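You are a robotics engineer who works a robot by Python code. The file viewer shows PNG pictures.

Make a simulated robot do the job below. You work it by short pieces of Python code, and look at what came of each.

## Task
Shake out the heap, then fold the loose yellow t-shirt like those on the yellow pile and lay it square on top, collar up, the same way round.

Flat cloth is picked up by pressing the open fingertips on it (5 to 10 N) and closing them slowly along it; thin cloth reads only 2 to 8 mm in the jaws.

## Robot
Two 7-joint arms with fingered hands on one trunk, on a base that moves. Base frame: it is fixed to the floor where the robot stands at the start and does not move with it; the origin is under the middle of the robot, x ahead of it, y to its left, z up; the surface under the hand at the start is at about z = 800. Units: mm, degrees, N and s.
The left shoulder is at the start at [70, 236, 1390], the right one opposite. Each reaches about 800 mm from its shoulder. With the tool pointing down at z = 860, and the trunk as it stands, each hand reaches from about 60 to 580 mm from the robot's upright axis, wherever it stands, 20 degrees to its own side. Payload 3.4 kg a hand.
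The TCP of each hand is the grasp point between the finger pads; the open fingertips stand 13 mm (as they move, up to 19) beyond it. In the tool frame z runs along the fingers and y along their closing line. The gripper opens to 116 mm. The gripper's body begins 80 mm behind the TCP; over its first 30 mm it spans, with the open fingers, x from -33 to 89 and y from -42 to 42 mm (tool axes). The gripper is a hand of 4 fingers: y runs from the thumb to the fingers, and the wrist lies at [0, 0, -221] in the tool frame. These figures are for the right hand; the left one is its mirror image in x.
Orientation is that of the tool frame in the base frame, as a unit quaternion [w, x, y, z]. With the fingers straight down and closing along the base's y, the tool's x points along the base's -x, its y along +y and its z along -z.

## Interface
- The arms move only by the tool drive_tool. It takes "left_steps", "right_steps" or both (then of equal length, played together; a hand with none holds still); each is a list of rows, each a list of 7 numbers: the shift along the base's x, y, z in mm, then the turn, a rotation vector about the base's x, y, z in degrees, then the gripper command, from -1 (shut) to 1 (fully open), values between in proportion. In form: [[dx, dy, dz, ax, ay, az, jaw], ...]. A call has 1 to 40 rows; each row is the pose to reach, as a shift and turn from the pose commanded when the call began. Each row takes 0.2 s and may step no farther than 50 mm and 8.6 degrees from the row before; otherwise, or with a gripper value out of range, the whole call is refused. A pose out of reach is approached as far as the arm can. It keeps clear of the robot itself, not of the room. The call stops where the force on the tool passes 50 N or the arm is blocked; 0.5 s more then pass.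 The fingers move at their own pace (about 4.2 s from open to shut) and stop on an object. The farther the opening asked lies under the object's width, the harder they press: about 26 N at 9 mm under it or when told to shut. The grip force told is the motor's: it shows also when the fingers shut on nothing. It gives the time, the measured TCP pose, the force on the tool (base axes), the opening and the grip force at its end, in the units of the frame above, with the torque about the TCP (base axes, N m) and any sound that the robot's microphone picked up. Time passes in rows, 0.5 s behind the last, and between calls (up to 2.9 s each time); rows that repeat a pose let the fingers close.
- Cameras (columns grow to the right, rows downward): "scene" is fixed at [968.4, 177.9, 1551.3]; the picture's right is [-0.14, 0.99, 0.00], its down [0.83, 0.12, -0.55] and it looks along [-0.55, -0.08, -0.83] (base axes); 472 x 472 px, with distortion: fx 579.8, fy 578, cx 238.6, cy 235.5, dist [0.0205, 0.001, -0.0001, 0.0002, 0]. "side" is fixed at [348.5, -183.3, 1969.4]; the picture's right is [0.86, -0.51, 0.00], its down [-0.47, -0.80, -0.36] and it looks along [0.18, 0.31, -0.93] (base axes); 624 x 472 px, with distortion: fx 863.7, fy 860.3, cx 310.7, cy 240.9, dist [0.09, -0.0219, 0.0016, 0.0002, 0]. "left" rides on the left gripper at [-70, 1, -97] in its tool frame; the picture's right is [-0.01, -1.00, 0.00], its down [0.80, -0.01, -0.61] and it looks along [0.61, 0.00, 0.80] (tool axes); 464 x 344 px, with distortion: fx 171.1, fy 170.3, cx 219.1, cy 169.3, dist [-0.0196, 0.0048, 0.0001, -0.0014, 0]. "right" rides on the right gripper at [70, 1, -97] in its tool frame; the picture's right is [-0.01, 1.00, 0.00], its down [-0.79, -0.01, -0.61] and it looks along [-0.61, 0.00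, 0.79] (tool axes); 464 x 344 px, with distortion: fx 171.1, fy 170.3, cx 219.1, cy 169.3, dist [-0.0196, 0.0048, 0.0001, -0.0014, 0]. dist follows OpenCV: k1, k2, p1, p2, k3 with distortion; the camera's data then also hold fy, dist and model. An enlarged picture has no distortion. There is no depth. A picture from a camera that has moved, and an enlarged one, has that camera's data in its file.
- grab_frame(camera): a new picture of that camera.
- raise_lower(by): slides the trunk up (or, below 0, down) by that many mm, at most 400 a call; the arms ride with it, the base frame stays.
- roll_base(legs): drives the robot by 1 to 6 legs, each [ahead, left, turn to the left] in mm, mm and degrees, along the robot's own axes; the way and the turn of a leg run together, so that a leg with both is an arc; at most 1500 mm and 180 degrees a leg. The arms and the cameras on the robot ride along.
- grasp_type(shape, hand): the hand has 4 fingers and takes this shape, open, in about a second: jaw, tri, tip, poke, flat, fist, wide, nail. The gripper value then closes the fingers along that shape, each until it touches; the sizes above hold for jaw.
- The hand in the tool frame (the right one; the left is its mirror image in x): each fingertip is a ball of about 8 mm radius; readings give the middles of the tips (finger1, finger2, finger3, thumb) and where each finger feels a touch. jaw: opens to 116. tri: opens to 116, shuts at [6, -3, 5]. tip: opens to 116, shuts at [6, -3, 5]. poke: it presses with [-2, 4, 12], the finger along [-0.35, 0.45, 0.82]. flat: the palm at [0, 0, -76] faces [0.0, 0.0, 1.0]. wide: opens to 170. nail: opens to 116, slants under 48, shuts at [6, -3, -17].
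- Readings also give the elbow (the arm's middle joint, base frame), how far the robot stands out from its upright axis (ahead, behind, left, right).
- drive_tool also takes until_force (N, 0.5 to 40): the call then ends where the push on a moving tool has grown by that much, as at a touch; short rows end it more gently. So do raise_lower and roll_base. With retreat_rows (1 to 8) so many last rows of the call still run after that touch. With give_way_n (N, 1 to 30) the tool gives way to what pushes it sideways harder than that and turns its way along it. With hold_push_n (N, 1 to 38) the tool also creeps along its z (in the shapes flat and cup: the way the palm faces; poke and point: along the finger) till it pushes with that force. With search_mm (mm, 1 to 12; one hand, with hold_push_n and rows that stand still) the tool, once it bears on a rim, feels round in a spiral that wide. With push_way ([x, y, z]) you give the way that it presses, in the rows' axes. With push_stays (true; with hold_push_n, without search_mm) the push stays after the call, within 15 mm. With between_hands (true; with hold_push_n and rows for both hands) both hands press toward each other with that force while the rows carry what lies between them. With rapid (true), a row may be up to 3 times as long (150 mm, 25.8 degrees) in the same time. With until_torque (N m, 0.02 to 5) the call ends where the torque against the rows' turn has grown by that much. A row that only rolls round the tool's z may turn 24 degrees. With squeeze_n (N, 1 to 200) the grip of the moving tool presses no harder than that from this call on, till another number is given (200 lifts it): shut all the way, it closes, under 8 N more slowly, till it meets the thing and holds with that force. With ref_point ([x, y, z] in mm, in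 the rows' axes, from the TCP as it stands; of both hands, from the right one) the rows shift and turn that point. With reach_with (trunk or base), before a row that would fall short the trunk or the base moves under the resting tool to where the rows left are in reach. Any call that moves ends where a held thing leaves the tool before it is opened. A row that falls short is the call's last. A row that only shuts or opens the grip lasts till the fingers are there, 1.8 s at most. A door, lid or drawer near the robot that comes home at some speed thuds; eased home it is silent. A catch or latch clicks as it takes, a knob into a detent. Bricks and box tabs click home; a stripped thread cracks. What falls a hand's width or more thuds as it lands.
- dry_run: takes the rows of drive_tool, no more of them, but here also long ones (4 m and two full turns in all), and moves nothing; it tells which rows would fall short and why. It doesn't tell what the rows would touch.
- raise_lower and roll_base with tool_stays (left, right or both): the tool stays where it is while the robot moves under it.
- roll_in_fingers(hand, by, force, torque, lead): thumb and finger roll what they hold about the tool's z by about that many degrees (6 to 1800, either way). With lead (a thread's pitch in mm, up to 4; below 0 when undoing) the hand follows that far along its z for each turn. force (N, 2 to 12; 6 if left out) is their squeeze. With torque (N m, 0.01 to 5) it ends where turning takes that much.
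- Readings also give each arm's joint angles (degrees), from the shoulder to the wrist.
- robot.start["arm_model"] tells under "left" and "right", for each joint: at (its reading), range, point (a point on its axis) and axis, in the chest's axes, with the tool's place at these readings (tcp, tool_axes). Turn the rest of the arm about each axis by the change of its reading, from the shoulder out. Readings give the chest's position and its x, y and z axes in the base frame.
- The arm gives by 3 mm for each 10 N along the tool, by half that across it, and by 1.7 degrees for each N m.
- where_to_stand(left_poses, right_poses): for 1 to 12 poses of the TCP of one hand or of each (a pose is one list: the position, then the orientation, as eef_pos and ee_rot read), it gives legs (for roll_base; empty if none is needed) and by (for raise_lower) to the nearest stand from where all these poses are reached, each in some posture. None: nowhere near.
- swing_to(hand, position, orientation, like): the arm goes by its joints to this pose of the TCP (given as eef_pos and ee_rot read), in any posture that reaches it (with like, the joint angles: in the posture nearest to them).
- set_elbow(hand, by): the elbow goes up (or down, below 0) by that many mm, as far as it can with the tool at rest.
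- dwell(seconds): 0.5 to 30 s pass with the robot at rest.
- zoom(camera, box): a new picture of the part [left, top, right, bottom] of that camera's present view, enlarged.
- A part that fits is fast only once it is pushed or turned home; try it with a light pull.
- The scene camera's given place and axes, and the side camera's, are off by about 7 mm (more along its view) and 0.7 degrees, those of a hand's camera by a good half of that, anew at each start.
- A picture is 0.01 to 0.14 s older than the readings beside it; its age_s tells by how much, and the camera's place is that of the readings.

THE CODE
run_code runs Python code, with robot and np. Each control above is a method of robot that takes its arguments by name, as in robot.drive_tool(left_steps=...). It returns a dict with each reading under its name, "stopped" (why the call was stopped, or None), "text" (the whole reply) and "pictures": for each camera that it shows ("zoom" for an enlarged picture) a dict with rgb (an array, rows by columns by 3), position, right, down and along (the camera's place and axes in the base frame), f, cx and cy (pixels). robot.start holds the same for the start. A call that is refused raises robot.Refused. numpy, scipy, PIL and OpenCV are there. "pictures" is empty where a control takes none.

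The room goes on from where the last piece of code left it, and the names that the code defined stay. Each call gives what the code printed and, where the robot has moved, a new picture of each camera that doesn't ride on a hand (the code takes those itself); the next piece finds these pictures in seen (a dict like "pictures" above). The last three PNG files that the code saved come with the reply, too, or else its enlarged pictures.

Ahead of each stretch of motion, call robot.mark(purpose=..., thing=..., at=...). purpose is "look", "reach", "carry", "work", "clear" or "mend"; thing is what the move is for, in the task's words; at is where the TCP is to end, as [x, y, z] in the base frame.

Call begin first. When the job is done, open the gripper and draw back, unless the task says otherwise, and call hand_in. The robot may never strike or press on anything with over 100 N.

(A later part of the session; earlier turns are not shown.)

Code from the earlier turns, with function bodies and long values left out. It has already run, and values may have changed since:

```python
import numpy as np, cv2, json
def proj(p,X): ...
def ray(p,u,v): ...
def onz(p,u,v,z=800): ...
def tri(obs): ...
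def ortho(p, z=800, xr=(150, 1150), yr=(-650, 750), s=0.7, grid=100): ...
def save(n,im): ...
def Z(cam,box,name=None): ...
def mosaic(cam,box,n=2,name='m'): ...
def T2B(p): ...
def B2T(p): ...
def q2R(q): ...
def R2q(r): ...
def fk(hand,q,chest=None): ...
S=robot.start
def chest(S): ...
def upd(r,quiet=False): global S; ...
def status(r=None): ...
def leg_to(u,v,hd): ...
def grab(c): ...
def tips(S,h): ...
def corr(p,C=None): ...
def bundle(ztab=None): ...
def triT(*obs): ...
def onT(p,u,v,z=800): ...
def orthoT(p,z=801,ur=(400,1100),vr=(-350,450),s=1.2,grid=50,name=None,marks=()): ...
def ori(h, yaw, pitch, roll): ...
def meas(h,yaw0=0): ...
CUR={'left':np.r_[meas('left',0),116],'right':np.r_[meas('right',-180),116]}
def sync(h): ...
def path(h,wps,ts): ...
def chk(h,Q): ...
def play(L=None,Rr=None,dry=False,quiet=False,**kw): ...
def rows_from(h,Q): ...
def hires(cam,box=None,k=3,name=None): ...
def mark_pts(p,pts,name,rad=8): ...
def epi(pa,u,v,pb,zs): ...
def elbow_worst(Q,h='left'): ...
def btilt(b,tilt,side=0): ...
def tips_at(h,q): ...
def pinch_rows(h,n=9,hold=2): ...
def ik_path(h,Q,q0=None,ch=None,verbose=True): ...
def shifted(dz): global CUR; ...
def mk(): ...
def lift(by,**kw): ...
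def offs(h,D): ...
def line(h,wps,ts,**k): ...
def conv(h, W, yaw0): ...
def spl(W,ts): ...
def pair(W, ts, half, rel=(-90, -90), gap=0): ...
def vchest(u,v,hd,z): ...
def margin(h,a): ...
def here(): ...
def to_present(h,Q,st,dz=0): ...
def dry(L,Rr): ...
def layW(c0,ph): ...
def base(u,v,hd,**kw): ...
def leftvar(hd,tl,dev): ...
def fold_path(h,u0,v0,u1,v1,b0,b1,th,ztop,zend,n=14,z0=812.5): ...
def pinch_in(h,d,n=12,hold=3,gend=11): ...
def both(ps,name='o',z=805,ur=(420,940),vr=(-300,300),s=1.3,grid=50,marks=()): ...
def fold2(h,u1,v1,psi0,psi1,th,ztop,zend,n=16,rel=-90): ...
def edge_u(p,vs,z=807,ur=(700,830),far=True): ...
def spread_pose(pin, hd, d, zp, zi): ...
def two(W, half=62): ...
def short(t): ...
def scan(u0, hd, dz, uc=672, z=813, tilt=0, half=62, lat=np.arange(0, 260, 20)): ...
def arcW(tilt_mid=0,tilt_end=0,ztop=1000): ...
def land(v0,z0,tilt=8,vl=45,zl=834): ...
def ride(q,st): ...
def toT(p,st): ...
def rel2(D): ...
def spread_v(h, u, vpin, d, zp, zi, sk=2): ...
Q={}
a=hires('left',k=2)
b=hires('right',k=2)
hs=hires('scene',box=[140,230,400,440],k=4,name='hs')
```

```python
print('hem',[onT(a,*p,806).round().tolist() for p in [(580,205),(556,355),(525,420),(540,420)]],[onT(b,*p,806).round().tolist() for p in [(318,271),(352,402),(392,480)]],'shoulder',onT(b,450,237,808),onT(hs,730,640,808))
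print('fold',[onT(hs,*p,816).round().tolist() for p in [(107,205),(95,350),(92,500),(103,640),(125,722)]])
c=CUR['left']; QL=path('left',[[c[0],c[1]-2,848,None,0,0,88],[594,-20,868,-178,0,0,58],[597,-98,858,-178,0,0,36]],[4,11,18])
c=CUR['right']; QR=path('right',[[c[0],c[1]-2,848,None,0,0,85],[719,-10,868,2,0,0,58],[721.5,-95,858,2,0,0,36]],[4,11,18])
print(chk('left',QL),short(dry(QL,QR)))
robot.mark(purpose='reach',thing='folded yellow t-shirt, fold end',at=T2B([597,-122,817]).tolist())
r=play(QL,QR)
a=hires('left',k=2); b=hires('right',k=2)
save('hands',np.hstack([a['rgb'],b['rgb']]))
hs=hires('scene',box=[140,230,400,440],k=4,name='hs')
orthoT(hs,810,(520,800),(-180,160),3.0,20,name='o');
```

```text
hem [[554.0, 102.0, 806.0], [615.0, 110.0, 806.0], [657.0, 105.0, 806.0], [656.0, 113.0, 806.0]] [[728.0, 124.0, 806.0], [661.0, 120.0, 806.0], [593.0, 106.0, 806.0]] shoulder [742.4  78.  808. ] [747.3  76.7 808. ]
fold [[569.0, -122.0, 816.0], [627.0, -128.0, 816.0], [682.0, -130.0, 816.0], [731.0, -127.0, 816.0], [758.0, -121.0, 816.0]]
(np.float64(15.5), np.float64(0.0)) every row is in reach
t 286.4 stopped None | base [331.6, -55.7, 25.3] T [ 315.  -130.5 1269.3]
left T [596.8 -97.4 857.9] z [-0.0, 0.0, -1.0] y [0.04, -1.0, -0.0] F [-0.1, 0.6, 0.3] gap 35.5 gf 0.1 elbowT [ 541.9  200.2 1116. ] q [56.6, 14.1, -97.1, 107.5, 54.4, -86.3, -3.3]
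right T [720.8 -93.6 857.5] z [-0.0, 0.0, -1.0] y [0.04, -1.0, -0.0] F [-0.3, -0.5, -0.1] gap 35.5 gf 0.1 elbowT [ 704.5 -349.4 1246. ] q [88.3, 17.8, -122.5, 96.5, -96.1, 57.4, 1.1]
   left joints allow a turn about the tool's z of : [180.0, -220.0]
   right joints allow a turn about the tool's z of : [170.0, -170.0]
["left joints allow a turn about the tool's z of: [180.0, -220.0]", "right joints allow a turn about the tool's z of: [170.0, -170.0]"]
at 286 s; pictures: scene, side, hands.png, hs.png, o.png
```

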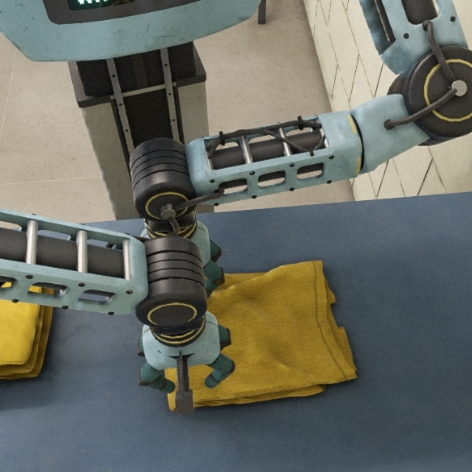

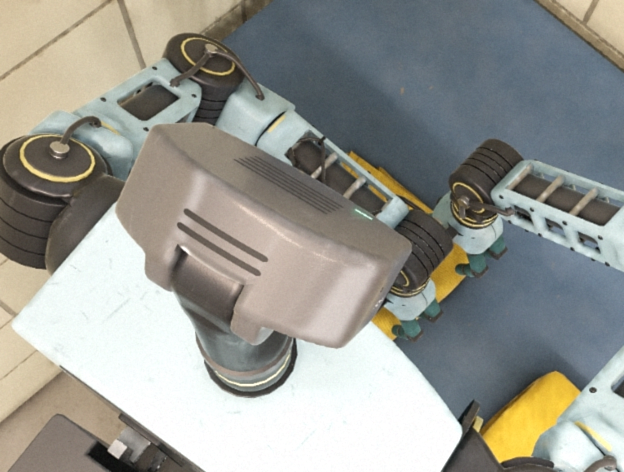

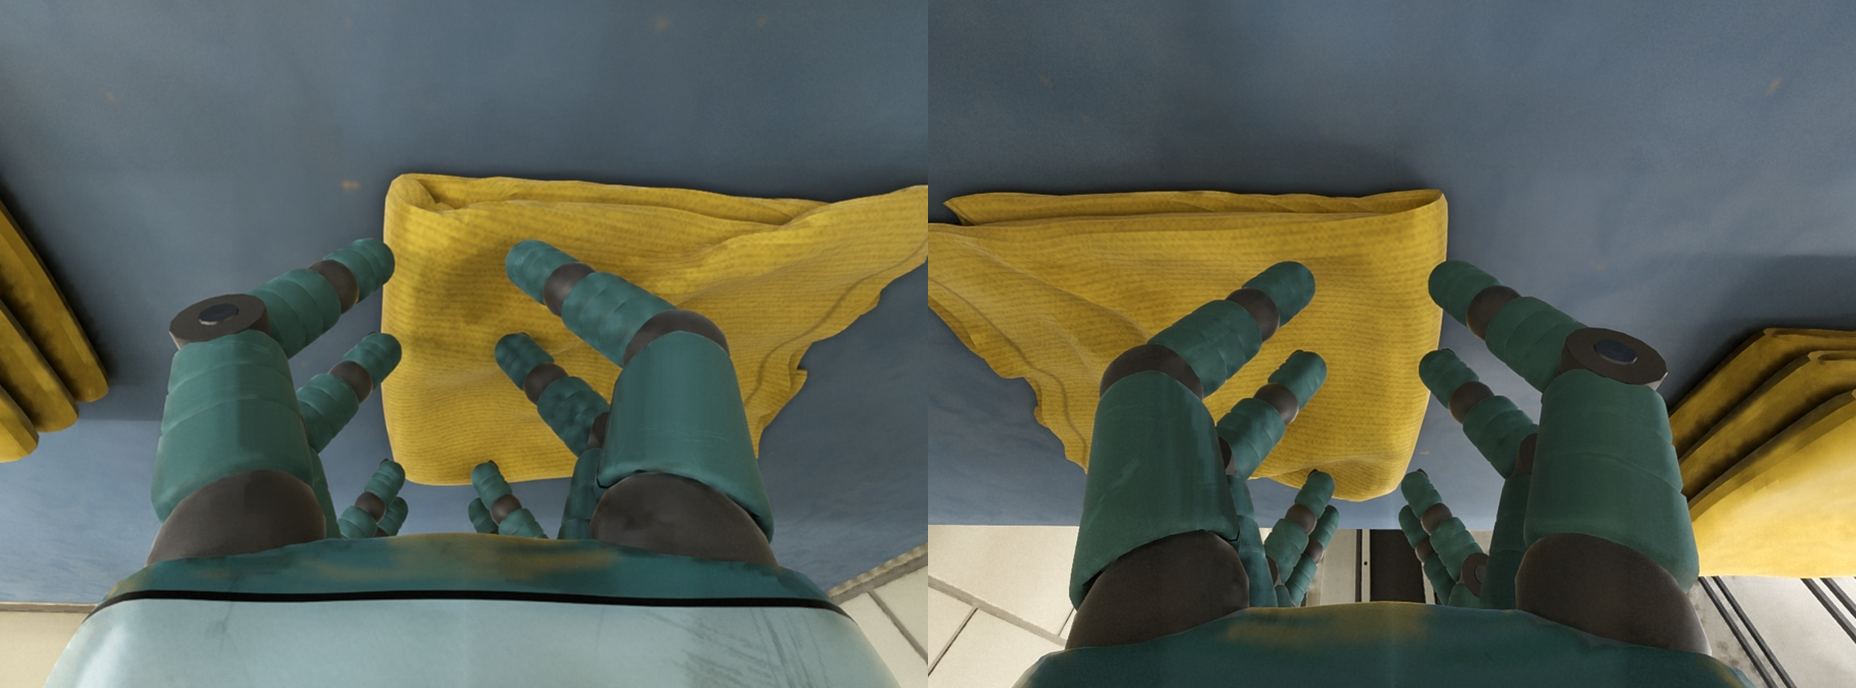

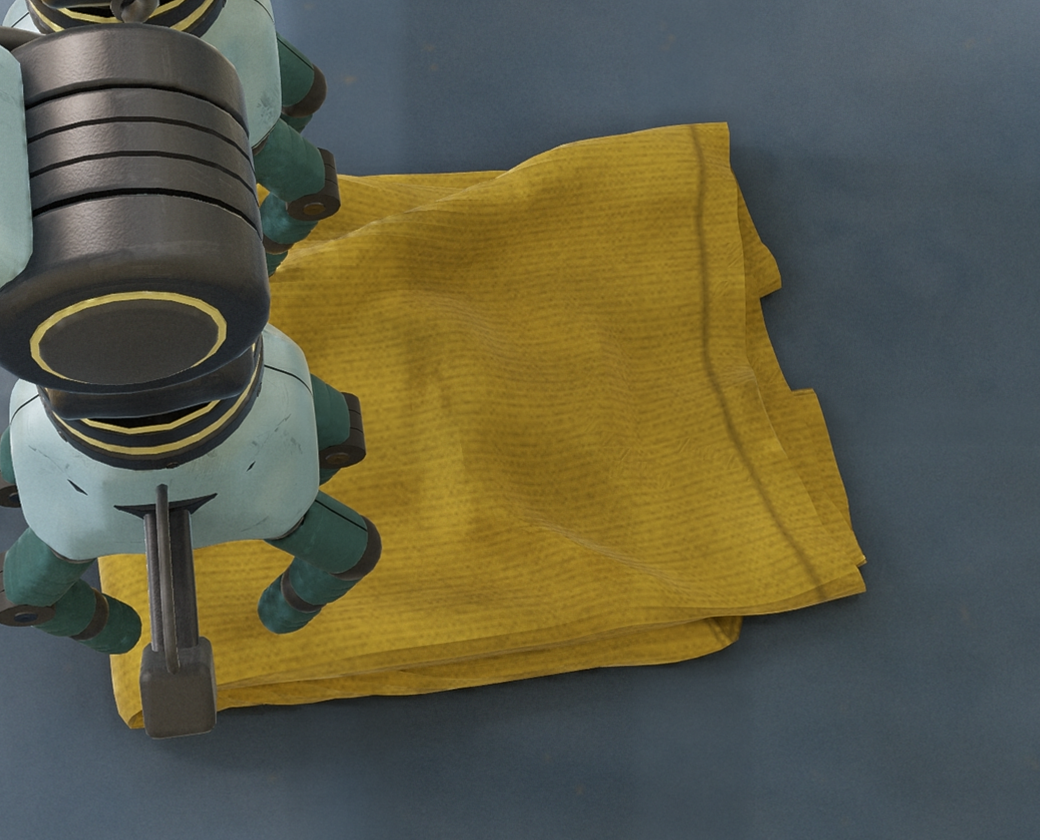

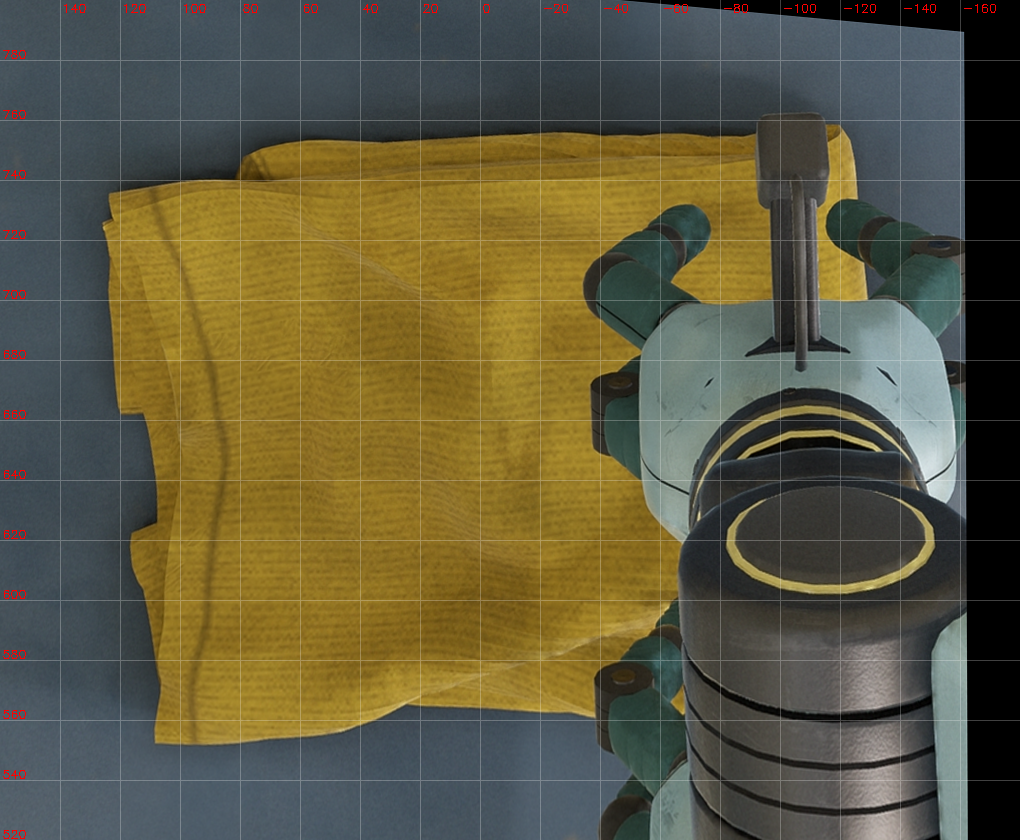

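```python
def inner_pose(h,u,vin,zb,tilt,gap,sk=2):
    # place the +v tips (centre v = vin, bottom zb), hand tilted with the fingers toward -v
    t=np.radians(tilt); g=gap/2+8
    return [u,vin-g*np.cos(t)+4.5*np.sin(t),zb+8+g*np.sin(t)+4.5*np.cos(t),sk-90,tilt,-90 if h=='left' else 90,gap]
Q={}
for h,u,v0,sl in(('left',598,-72,22),('right',722,-66,29)):
    c=CUR[h]; w0=[c[0],c[1],c[2],-88,0,-90 if h=='left' else 90,36]
    Q[h]=conv(h,spl([w0,inner_pose(h,u,v0,811,14,36),inner_pose(h,u+1,v0-sl,811,14,36)],[8,17]),c[3])
    print(np.round(tips_at(h,Q[h][7])).tolist())
print(short(dry(Q['left'],Q['right'])))
robot.mark(purpose='work',thing='folded yellow t-shirt, even up the two halves',at=T2B(Q['left'][-1,:3]).tolist())
r=play(Q['left'],Q['right'])
for h in ('left','right'): print(np.round([B2T(t) for t in tips(S,h)],1).tolist())
a=hires('left',k=2); b=hires('right',k=2)
save('hands',np.hstack([a['rgb'],b['rgb']]))
hs=hires('scene',box=[130,230,400,440],k=4)
orthoT(hs,810,(520,800),(-180,160),3.0,20,name='o');
```

```text
[[618.0, -122.0, 832.0], [580.0, -123.0, 832.0], [578.0, -73.0, 819.0], [616.0, -71.0, 819.0]]
[[742.0, -116.0, 832.0], [704.0, -117.0, 832.0], [702.0, -67.0, 819.0], [740.0, -65.0, 819.0]]
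every row is in reach
t 290.4 stopped None | base [331.6, -55.7, 25.3] T [ 314.5 -129.9 1269.3]
left T [ 598.3 -116.2  830.3] z [0.0, -0.24, -0.97] y [0.04, -0.97, 0.24] F [0.3, 1.5, 4.2] gap 37.6 gf 0.0 elbowT [ 515.   225.9 1100. ] q [51.0, 20.6, -96.1, 107.2, 51.3, -69.6, -9.5]
right T [ 722.9 -117.1  830. ] z [0.01, -0.24, -0.97] y [0.03, -0.97, 0.24] F [0.1, -0.2, 1.8] gap 35.5 gf 0.0 elbowT [ 699.8 -307.3 1229. ] q [85.0, 8.8, -125.8, 86.1, -93.5, 67.3, 0.4]
   left joints allow a turn about the tool's z of : [200.0, -230.0]
   right joints allow a turn about the tool's z of : [170.0, -170.0]
["left joints allow a turn about the tool's z of: [200.0, -230.0]", "right joints allow a turn about the tool's z of: [170.0, -170.0]"]
[[580.0, -141.9, 832.0], [618.4, -140.2, 832.6], [616.4, -91.5, 819.4], [578.5, -92.4, 819.9]]
[[743.1, -142.6, 832.0], [705.5, -144.4, 831.1], [703.2, -94.2, 818.8], [740.8, -92.4, 819.2]]
at 291 s; pictures: scene, side, hands.png, o.png
```

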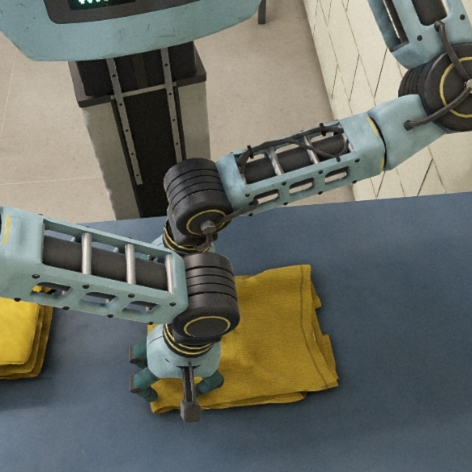

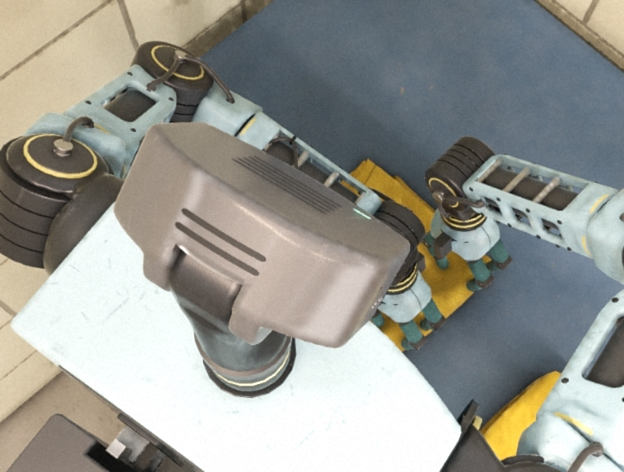

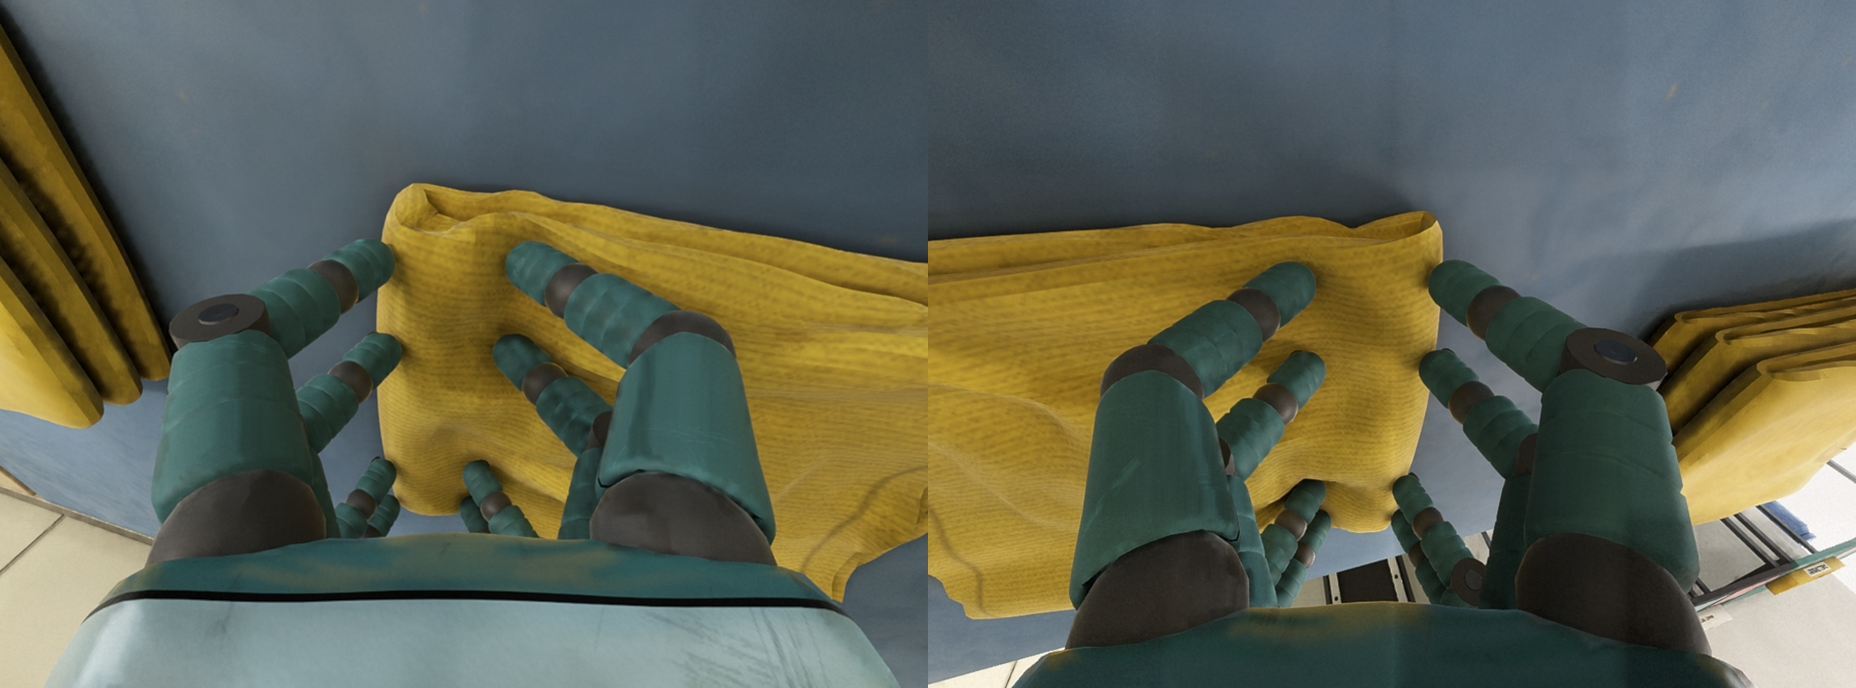

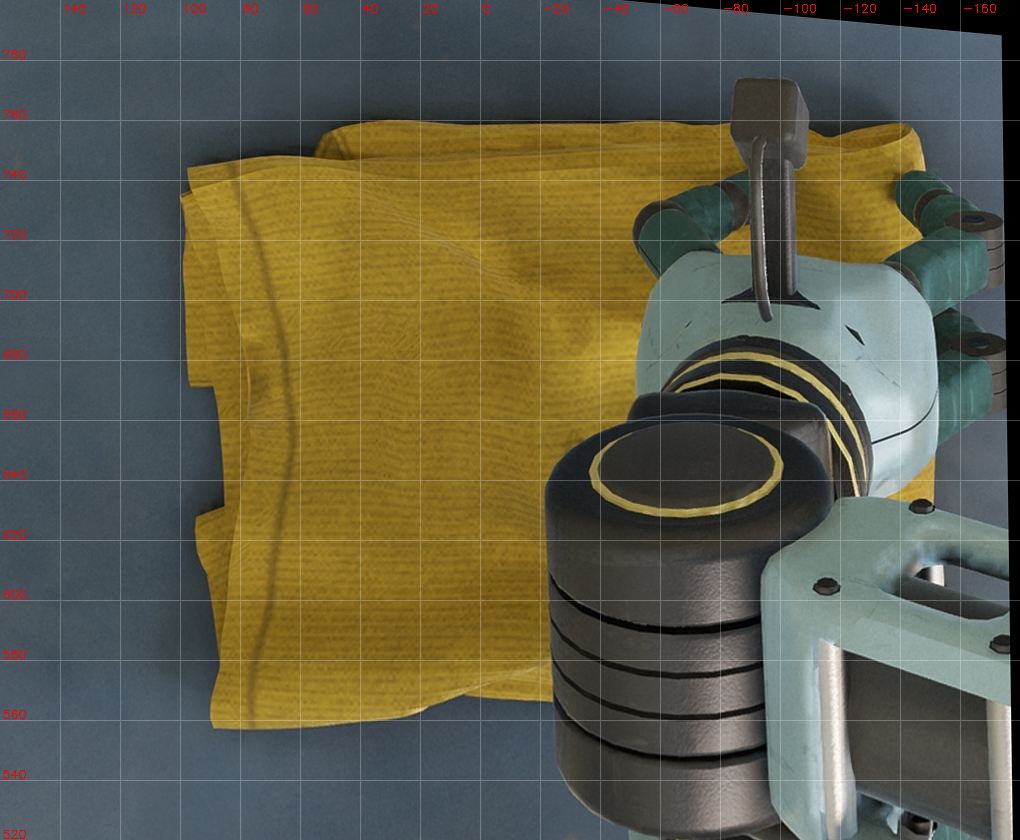

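```python
for z in (812,818):
    print(z,[onT(a,*p,z).round().tolist() for p in [(413,184),(388,212),(381,310),(378,400),(386,460),(405,508)]],[onT(b,*p,z).round().tolist() for p in [(500,212),(514,232),(511,320),(500,400),(485,465)]])
print('corners',triT((a,413,184),(b,462,525)),triT((a,410,512),(b,503,213)))
print('edges near',[onT(a,*p,808).round().tolist() for p in [(520,191),(700,223),(900,258)]],'far',[onT(b,*p,808).round().tolist() for p in [(365,216),(200,225),(30,238)]])
```

```text
812 [[561.0, -136.0, 812.0], [571.0, -145.0, 812.0], [612.0, -150.0, 812.0], [669.0, -155.0, 812.0], [723.0, -153.0, 812.0], [778.0, -142.0, 812.0]] [[756.0, -139.0, 812.0], [749.0, -146.0, 812.0], [710.0, -151.0, 812.0], [660.0, -153.0, 812.0], [603.0, -151.0, 812.0]]
818 [[560.0, -134.0, 818.0], [569.0, -142.0, 818.0], [608.0, -147.0, 818.0], [662.0, -152.0, 818.0], [713.0, -150.0, 818.0], [765.0, -140.0, 818.0]] [[758.0, -137.0, 818.0], [751.0, -143.0, 818.0], [715.0, -148.0, 818.0], [668.0, -149.0, 818.0], [614.0, -148.0, 818.0]]
corners (array([ 558.4, -133.8,  823.3]), array([1.7, 1.7])) (array([ 759. , -135.1,  822.4]), array([0.6, 0.6]))
edges near [[561.0, -102.0, 808.0], [564.0, -49.0, 808.0], [567.0, 1.0, 808.0]] far [[756.0, -94.0, 808.0], [756.0, -47.0, 808.0], [755.0, -5.0, 808.0]]
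at 291 s; pictures: none, as the robot has not moved
```

```python
Q={}
for h,u in(('left',597),('right',721.5)):
    c=CUR[h]; rb=-90 if h=='left' else 90
    w0=[c[0],c[1],c[2],-88,14,rb,36]
    Q[h]=conv(h,spl([w0,[(u+c[0])/2,c[1]-2,842,-88.5,11,rb,37],[u,-132.5,838,-90,0,rb,39],[u,-132.5,817.5,-90,-4,rb,39]],[3,8,14]),c[3])
    print(chk(h,Q[h]),np.round(tips_at(h,Q[h][-1])).tolist())
print(short(dry(Q['left'],Q['right'])))
robot.mark(purpose='reach',thing='folded yellow t-shirt, fold end',at=T2B(Q['left'][-1,:3]).tolist())
r=play(Q['left'],Q['right'])
for h in ('left','right'): print(np.round([B2T(t) for t in tips(S,h)],1).tolist())
a=hires('left',k=2); b=hires('right',k=2)
save('hands',np.hstack([a['rgb'],b['rgb']]))
hs=hires('scene',box=[130,230,400,440],k=4)
orthoT(hs,810,(520,800),(-180,160),3.0,20,name='o');
```

```text
(np.float64(6.0), np.float64(2.7)) [[616.0, -160.0, 812.0], [578.0, -160.0, 812.0], [578.0, -105.0, 815.0], [616.0, -105.0, 815.0]]
(np.float64(6.0), np.float64(2.7)) [[740.0, -160.0, 812.0], [702.0, -160.0, 812.0], [702.0, -105.0, 815.0], [740.0, -105.0, 815.0]]
every row is in reach
t 294.7 stopped None | base [331.6, -55.7, 25.3] T [ 314.  -131.4 1269.9]
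left T [ 596.4 -132.5  820.1] z [0.0, 0.07, -1.0] y [-0.0, -1.0, -0.07] F [0.6, 0.5, 6.2] gap 38.2 gf 0.1 elbowT [ 544.8  146.2 1101. ] q [53.1, 2.8, -100.6, 93.6, 51.4, -86.3, -5.0]
right T [ 720.9 -132.   819. ] z [0.0, 0.07, -1.0] y [0.0, -1.0, -0.07] F [-0.1, -1.2, 4.6] gap 38.4 gf 0.2 elbowT [ 699.2 -385.2 1232. ] q [85.3, 24.9, -127.4, 99.1, -103.3, 48.0, 2.5]
   left joints allow a turn about the tool's z of : [180.0, -210.0]
   right joints allow a turn about the tool's z of : [180.0, -170.0]
["left joints allow a turn about the tool's z of: [180.0, -210.0]", "right joints allow a turn about the tool's z of: [180.0, -170.0]"]
[[578.2, -159.4, 813.8], [615.3, -160.1, 812.7], [615.4, -105.1, 817.1], [577.1, -105.1, 817.0]]
[[740.3, -159.1, 812.0], [701.9, -158.9, 812.0], [701.9, -105.1, 817.0], [739.6, -105.0, 817.6]]
at 295 s; pictures: scene, side, hands.png, o.png
```

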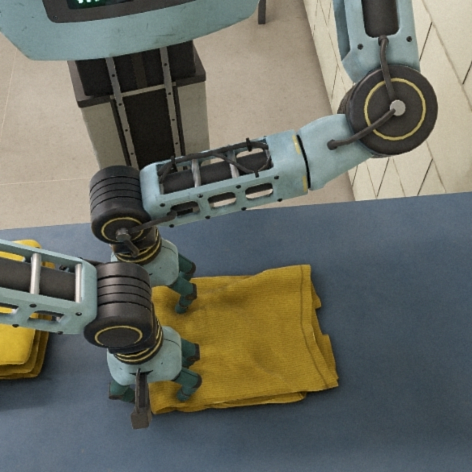

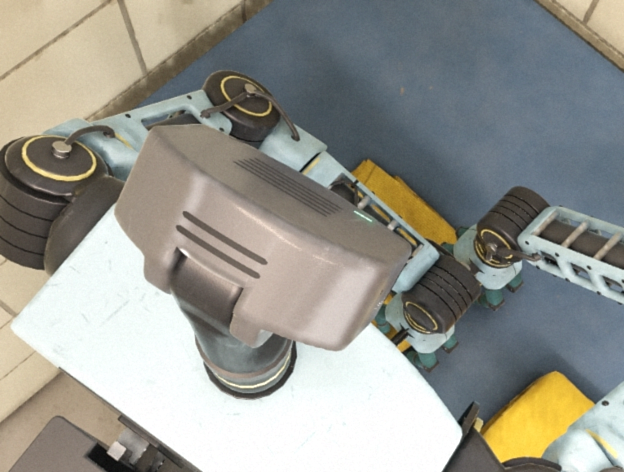

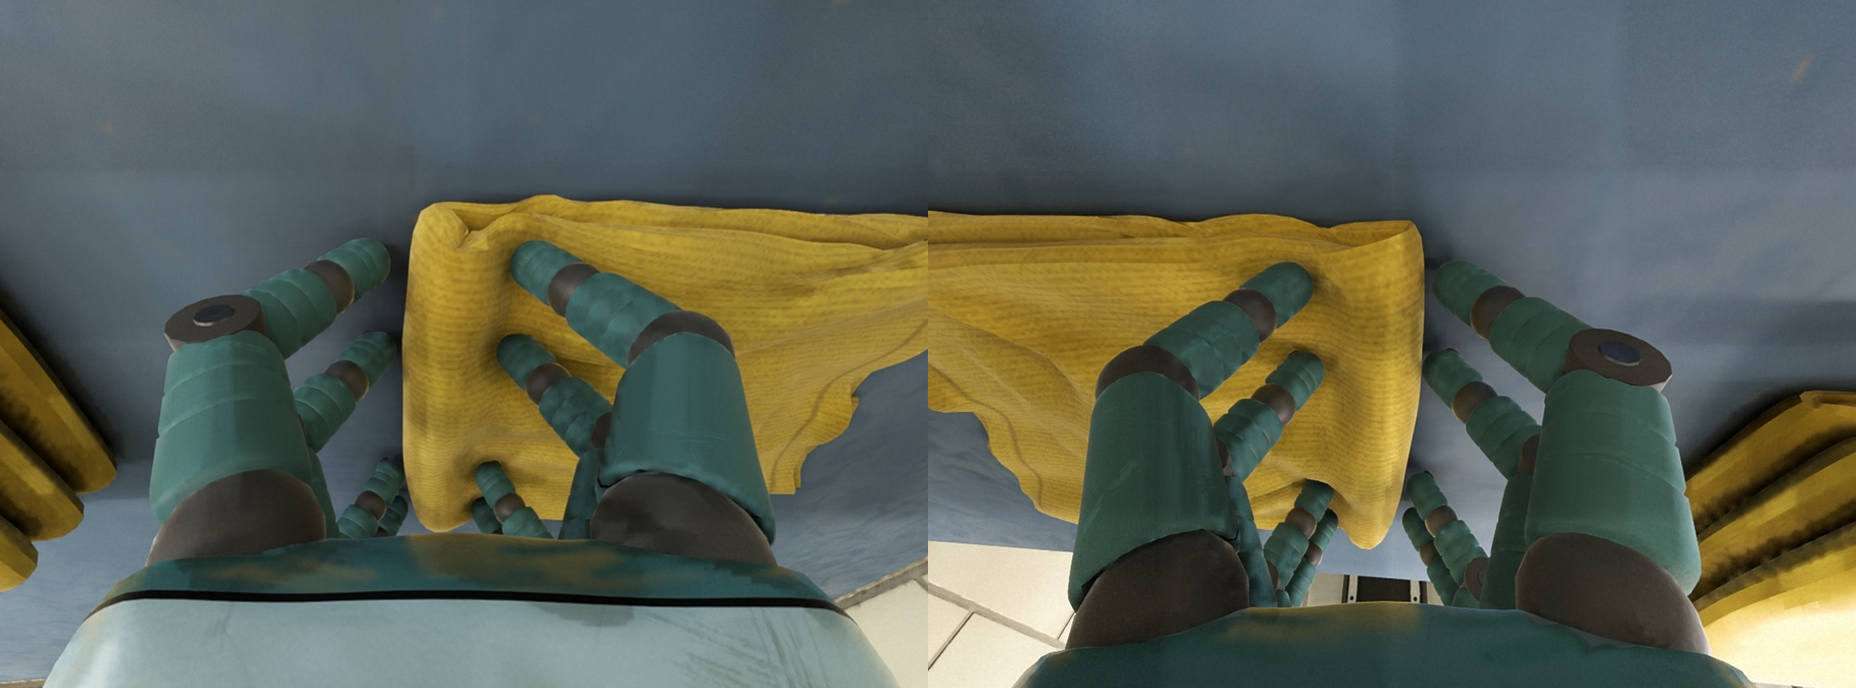

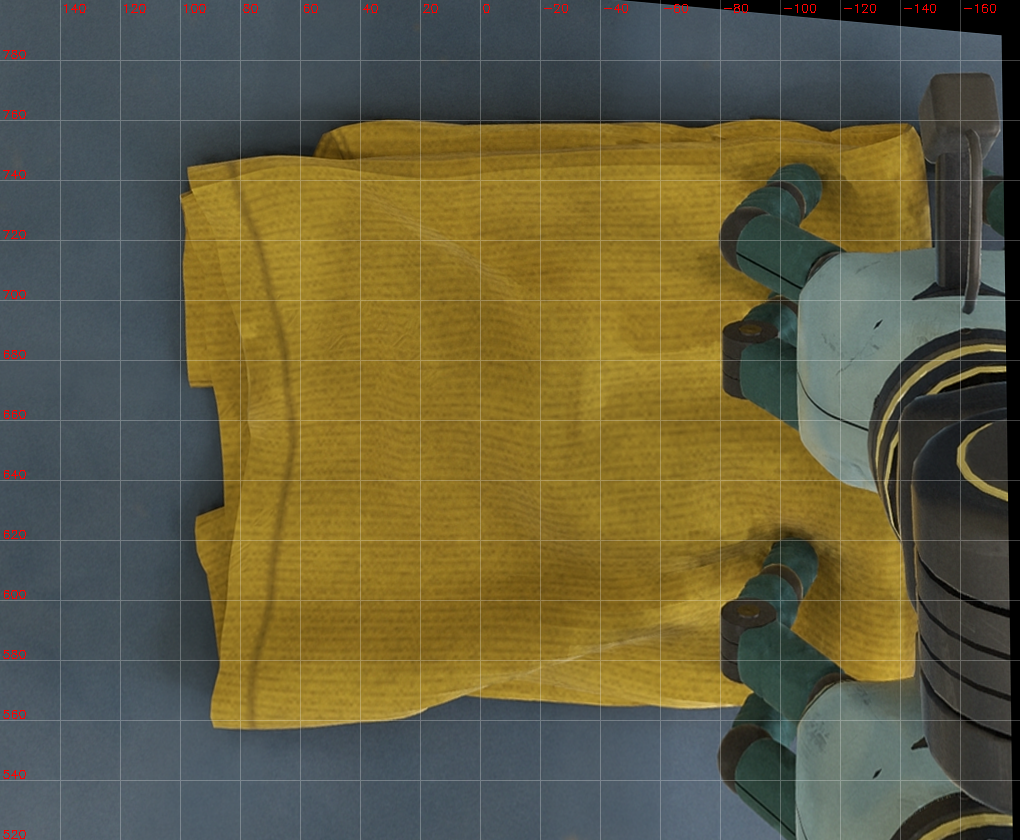

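```python
robot.mark(purpose='work',thing='folded yellow t-shirt, pinch the fold end',at=T2B([597,-122,818]).tolist())
QL=np.vstack([np.repeat(CUR['left'][None],3,0),pinch_in('left',(0,0.9),n=9,hold=4,gend=15)]); QR=np.vstack([np.repeat(CUR['right'][None],3,0),pinch_in('right',(0,0.9),n=9,hold=4,gend=15)])
r=play(QL,QR,hold_push_n=9.5)
for h in ('left','right'): print(np.round([B2T(t) for t in tips(S,h)],1).tolist())
a=hires('left',k=2); b=hires('right',k=2)
save('hands',np.hstack([a['rgb'],b['rgb']]))
hs=hires('scene',box=[110,230,400,440],k=4,name='hs')
orthoT(hs,810,(520,800),(-180,160),3.0,20,name='o');
```

```text
t 298.0 stopped None | base [331.6, -55.7, 25.3] T [ 312.9 -131.6 1269.9]
left T [ 596.3 -122.   818.5] z [0.0, 0.07, -1.0] y [0.0, -1.0, -0.07] F [0.8, -0.9, 9.0] gap 17.7 gf 26.0 elbowT [ 543.2  156.8 1101. ] q [53.2, 5.1, -100.7, 95.3, 51.2, -85.6, -5.5]
right T [ 720.8 -120.9  817.4] z [0.0, 0.07, -1.0] y [0.0, -1.0, -0.07] F [-0.4, -1.7, 9.1] gap 17.3 gf 25.6 elbowT [ 700.6 -375.2 1228. ] q [84.4, 22.9, -126.5, 97.1, -102.6, 48.4, 2.5]
   left_mean force : [0.71, -0.49, 8.98]
   right_mean force : [-0.62, -1.65, 9.13]
   left joints allow a turn about the tool's z of : [180.0, -220.0]
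   right joints allow a turn about the tool's z of : [180.0, -170.0]
['left_mean force: [0.71, -0.49, 8.98]', 'right_mean force: [-0.62, -1.65, 9.13]', "left joints allow a turn about the tool's z of: [180.0, -220.0]", "right joints allow a turn about the tool's z of: [180.0, -170.0]"]
[[577.4, -131.5, 816.0], [615.4, -131.8, 815.7], [615.2, -112.0, 818.5], [578.7, -110.7, 816.7]]
[[740.5, -129.9, 814.7], [702.3, -131.5, 814.3], [701.6, -110.4, 815.9], [739.5, -109.2, 816.4]]
at 298 s; pictures: scene, side, hands.png, hs.png, o.png
```

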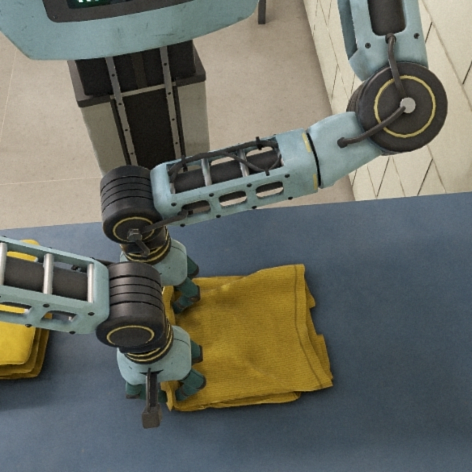

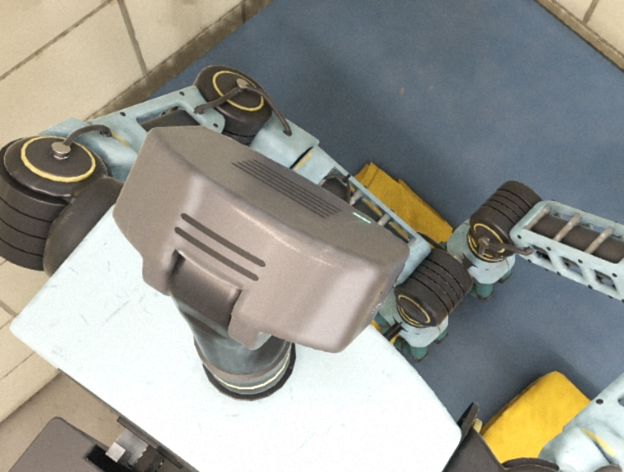

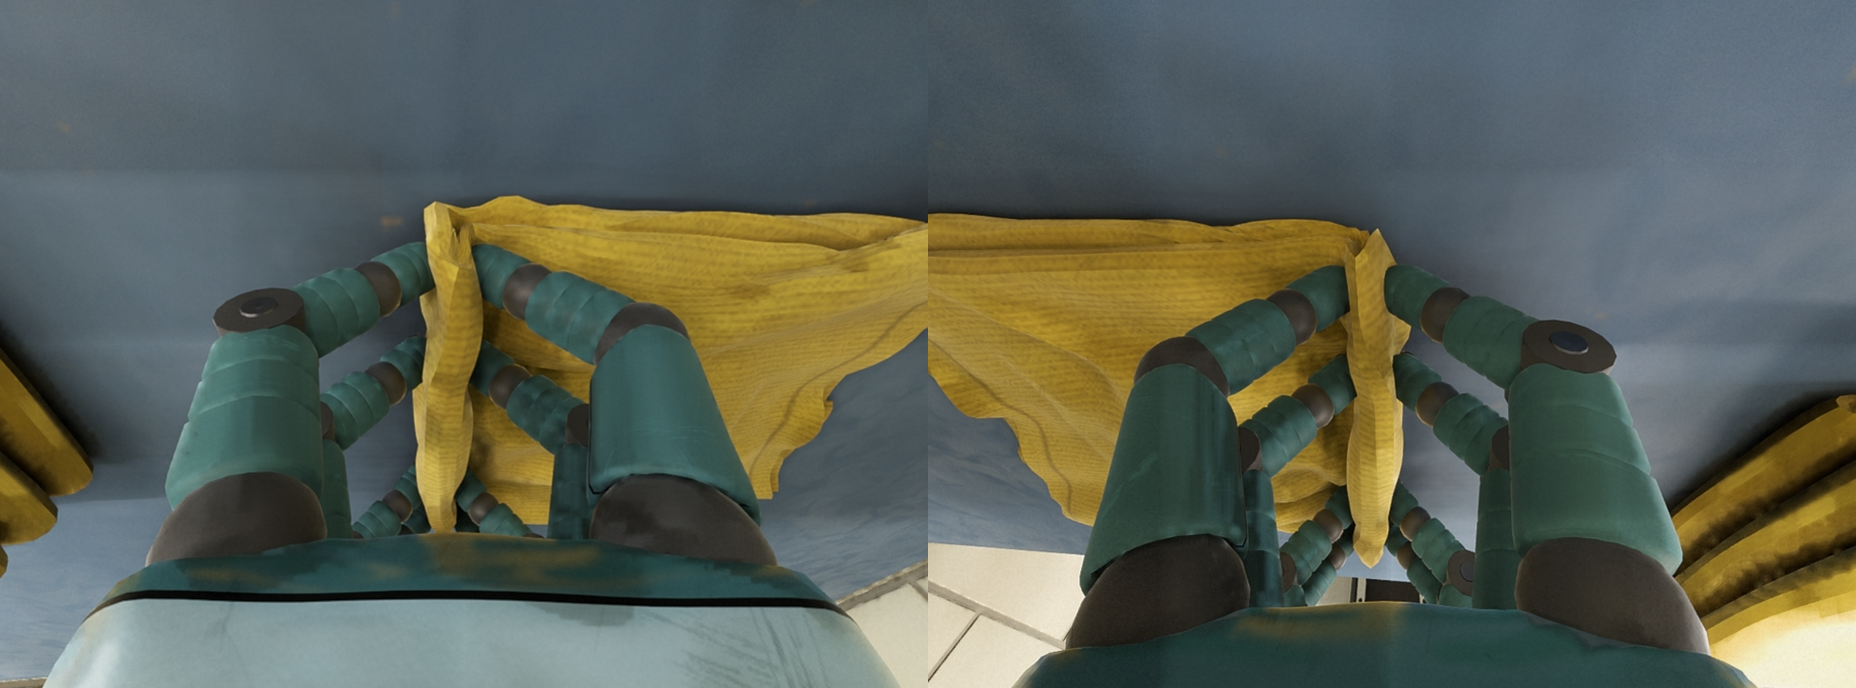

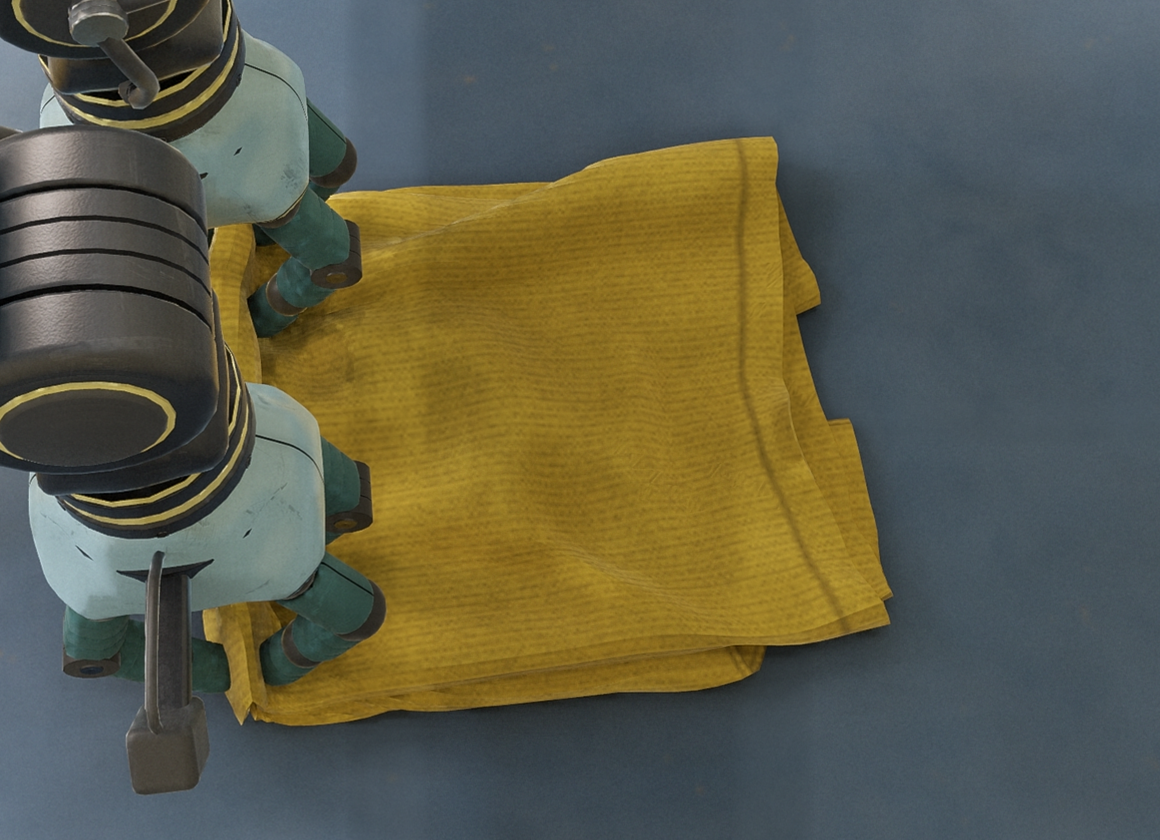

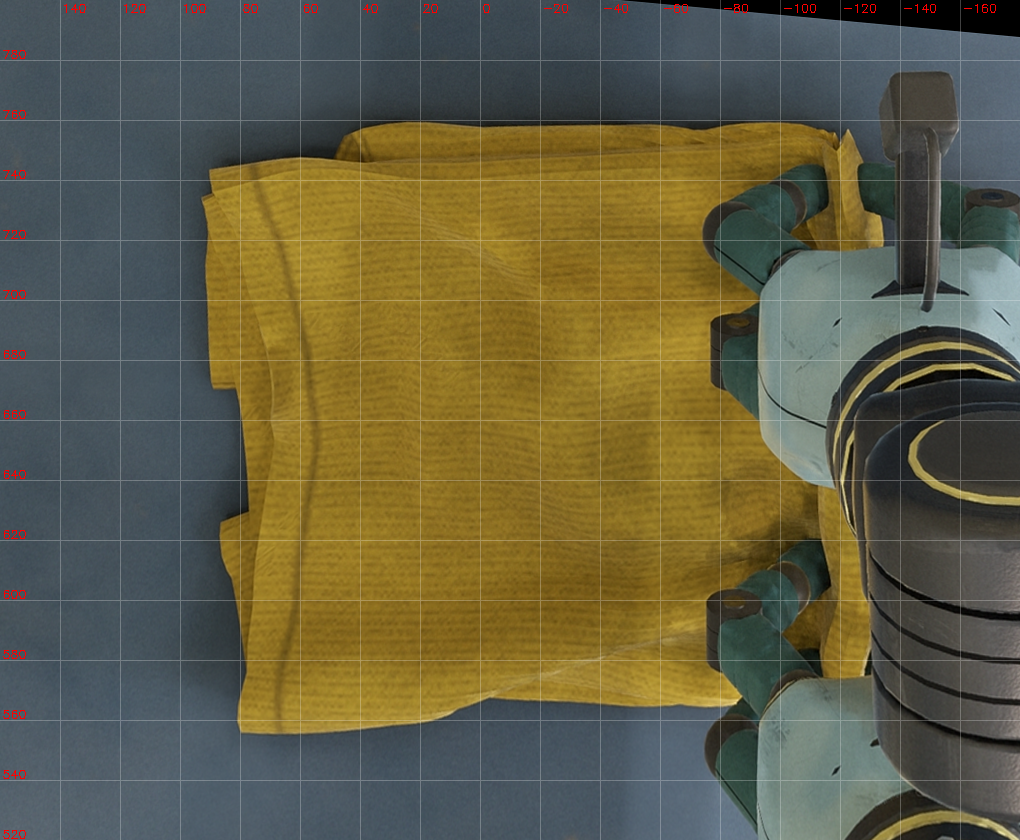

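```python
for h in CUR: CUR[h][6]=0
print(CUR)
def layW(sk=2,uc=600,tilt=0):
    W=[]
    for v,z in [(-545,1095),(-530,1070),(-480,1030),(-430,982),(-380,932),(-345,897),(-320,881)]:
        W.append([uc-(v+407)*np.tan(np.radians(sk)),v,z,sk,tilt,0,62.3])
    W+=[[uc-4,-290,886,sk,-9,44,62.3],[uc-4,-285,930,sk,-9,44,62.3]]
    return W
for dz,st in [(60,(255,-405,0)),(80,(255,-405,0)),(80,(270,-400,0)),(100,(270,-400,0)),(40,(270,-400,0))]:
    L1,R1=two([[660,-150,900,0.5,-4,0,62.3],[664,-185,1097-dz,0.5,0,0,62.3]])
    L,Rr=two(layW()); Lp,Rp=np.vstack([L1,to_present('left',L,st,dz)]),np.vstack([R1,to_present('right',Rr,st,dz)])
    o=ik_path('left',Lp,verbose=False); o2=ik_path('right',Rp,verbose=False)
    print(dz,st,short(dry(Lp,Rp)),'j6',o[:,5].min().round(),o2[:,5].max().round(),'right elbow',np.array([ride(e,st) for e in o2[2:,7:10]])[:,1].min().round())
    print('   rides to',ride(L1[-1],st).round(),ride(R1[-1],st).round())
```

```text
{'left': array([ 596.3, -122. ,  818.5, -179.9,    0.2,    4. ,    0. ]), 'right': array([ 720.8, -120.9,  817.4,    0.1,    0.2,    4.2,    0. ])}
60 (255, -405, 0) every row is in reach j6 -108.0 73.0 right elbow -804.0
   rides to [ 527. -522. 1037.] [ 649. -548. 1037.]
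80 (255, -405, 0) every row is in reach j6 -106.0 70.0 right elbow -802.0
   rides to [ 527. -522. 1017.] [ 649. -548. 1017.]
80 (270, -400, 0) every row is in reach j6 -106.0 70.0 right elbow -805.0
   rides to [ 542. -517. 1017.] [ 664. -543. 1017.]
100 (270, -400, 0) every row is in reach j6 -104.0 68.0 right elbow -802.0
   rides to [ 542. -517.  997.] [ 664. -543.  997.]
40 (270, -400, 0) every row is in reach j6 -110.0 75.0 right elbow -810.0
   rides to [ 542. -517. 1057.] [ 664. -543. 1057.]
at 298 s; pictures: scene, side
```

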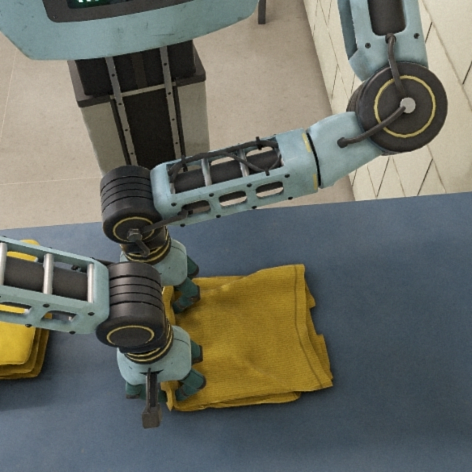

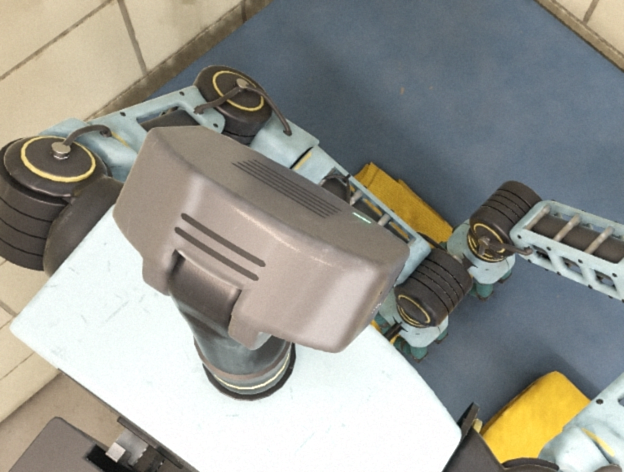

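```python
robot.mark(purpose='carry',thing='folded yellow t-shirt to the yellow pile',at=T2B([538,-322,881]).tolist())
D=spl([[0,0,0,0],[0.5,-5,30,0],[3,-35,120,2],[5,-62,200,4]],[5,12,20])
QL=offs('left',[[d[0],d[1],d[2],0,0,-d[3]] for d in D]); QR=offs('right',[[d[0],d[1],d[2],0,0,-d[3]] for d in D])
print(short(dry(QL,QR)))
r=play(QL,QR)
if not r['stopped']: lift(80)
status()
hs=hires('scene',k=2,name='hs')
a=hires('left',k=2); b=hires('right',k=2)
save('hands',np.hstack([a['rgb'],b['rgb']]))
```

```text
every row is in reach
t 302.6 stopped None | base [331.6, -55.7, 25.3] T [ 315.1 -131.8 1269.2]
left T [ 602.4 -183.3 1014.4] z [-0.0, 0.0, -1.0] y [0.0, -1.0, -0.0] F [0.1, 0.4, -1.0] gap 17.0 gf 26.5 elbowT [ 592.9  118.7 1189. ] q [72.2, -4.9, -84.7, 103.7, 74.0, -100.5, 4.3]
right T [ 726.4 -183.1 1014.1] z [0.0, 0.0, -1.0] y [-0.0, -1.0, -0.0] F [-0.2, -0.3, -0.1] gap 17.2 gf 25.9 elbowT [ 668.2 -466.3 1336. ] q [111.5, 42.7, -119.0, 120.5, -83.2, 70.1, -5.1]
   left joints allow a turn about the tool's z of : [170.0, -170.0]
   right joints allow a turn about the tool's z of : [180.0, -160.0]
["left joints allow a turn about the tool's z of: [170.0, -170.0]", "right joints allow a turn about the tool's z of: [180.0, -160.0]"]
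t 304.2 stopped None | base [331.6, -55.7, 25.3] T [ 315.7 -131.7 1349.5]
left T [ 602.7 -183.2 1093.1] z [-0.0, 0.0, -1.0] y [0.0, -1.0, -0.0] F [0.3, 0.5, -0.7] gap 17.0 gf 26.5 elbowT [ 592.9  118.7 1269. ] q [72.2, -4.9, -85.0, 103.7, 74.0, -100.2, 4.2]
right T [ 726.7 -182.9 1092.8] z [-0.0, 0.0, -1.0] y [-0.0, -1.0, -0.0] F [-0.2, -0.6, -0.2] gap 17.2 gf 25.9 elbowT [ 669.4 -465.5 1415. ] q [111.2, 42.6, -119.0, 120.4, -83.4, 70.1, -5.0]
   left joints allow a turn about the tool's z of : [170.0, -170.0]
   right joints allow a turn about the tool's z of : [180.0, -160.0]
   left_mean force : [0.71, -0.49, 8.98]
   right_mean force : [-0.62, -1.65, 9.13]
   stopped in row 5 (left hand) : the force on the tool changed by as much as was asked; the commanded pose now lies on the row's line, as far along as the tool got
   left_touch : [None, [23.0, 7.9, 11.6], None, None]
   stopped in row 5 (right hand) : the force on the tool changed by as much as was asked; the commanded pose now lies on the row's line, as far along as the tool got
   right hand out of reach, approached as far as the arm can : row 16 (row 16: the arm is stretched; short by 4.0 mm and 1.0 degrees)
   left hand out of reach, approached as far as the arm can : row 1
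at 305 s; pictures: scene, side, hs.png, hands.png
```

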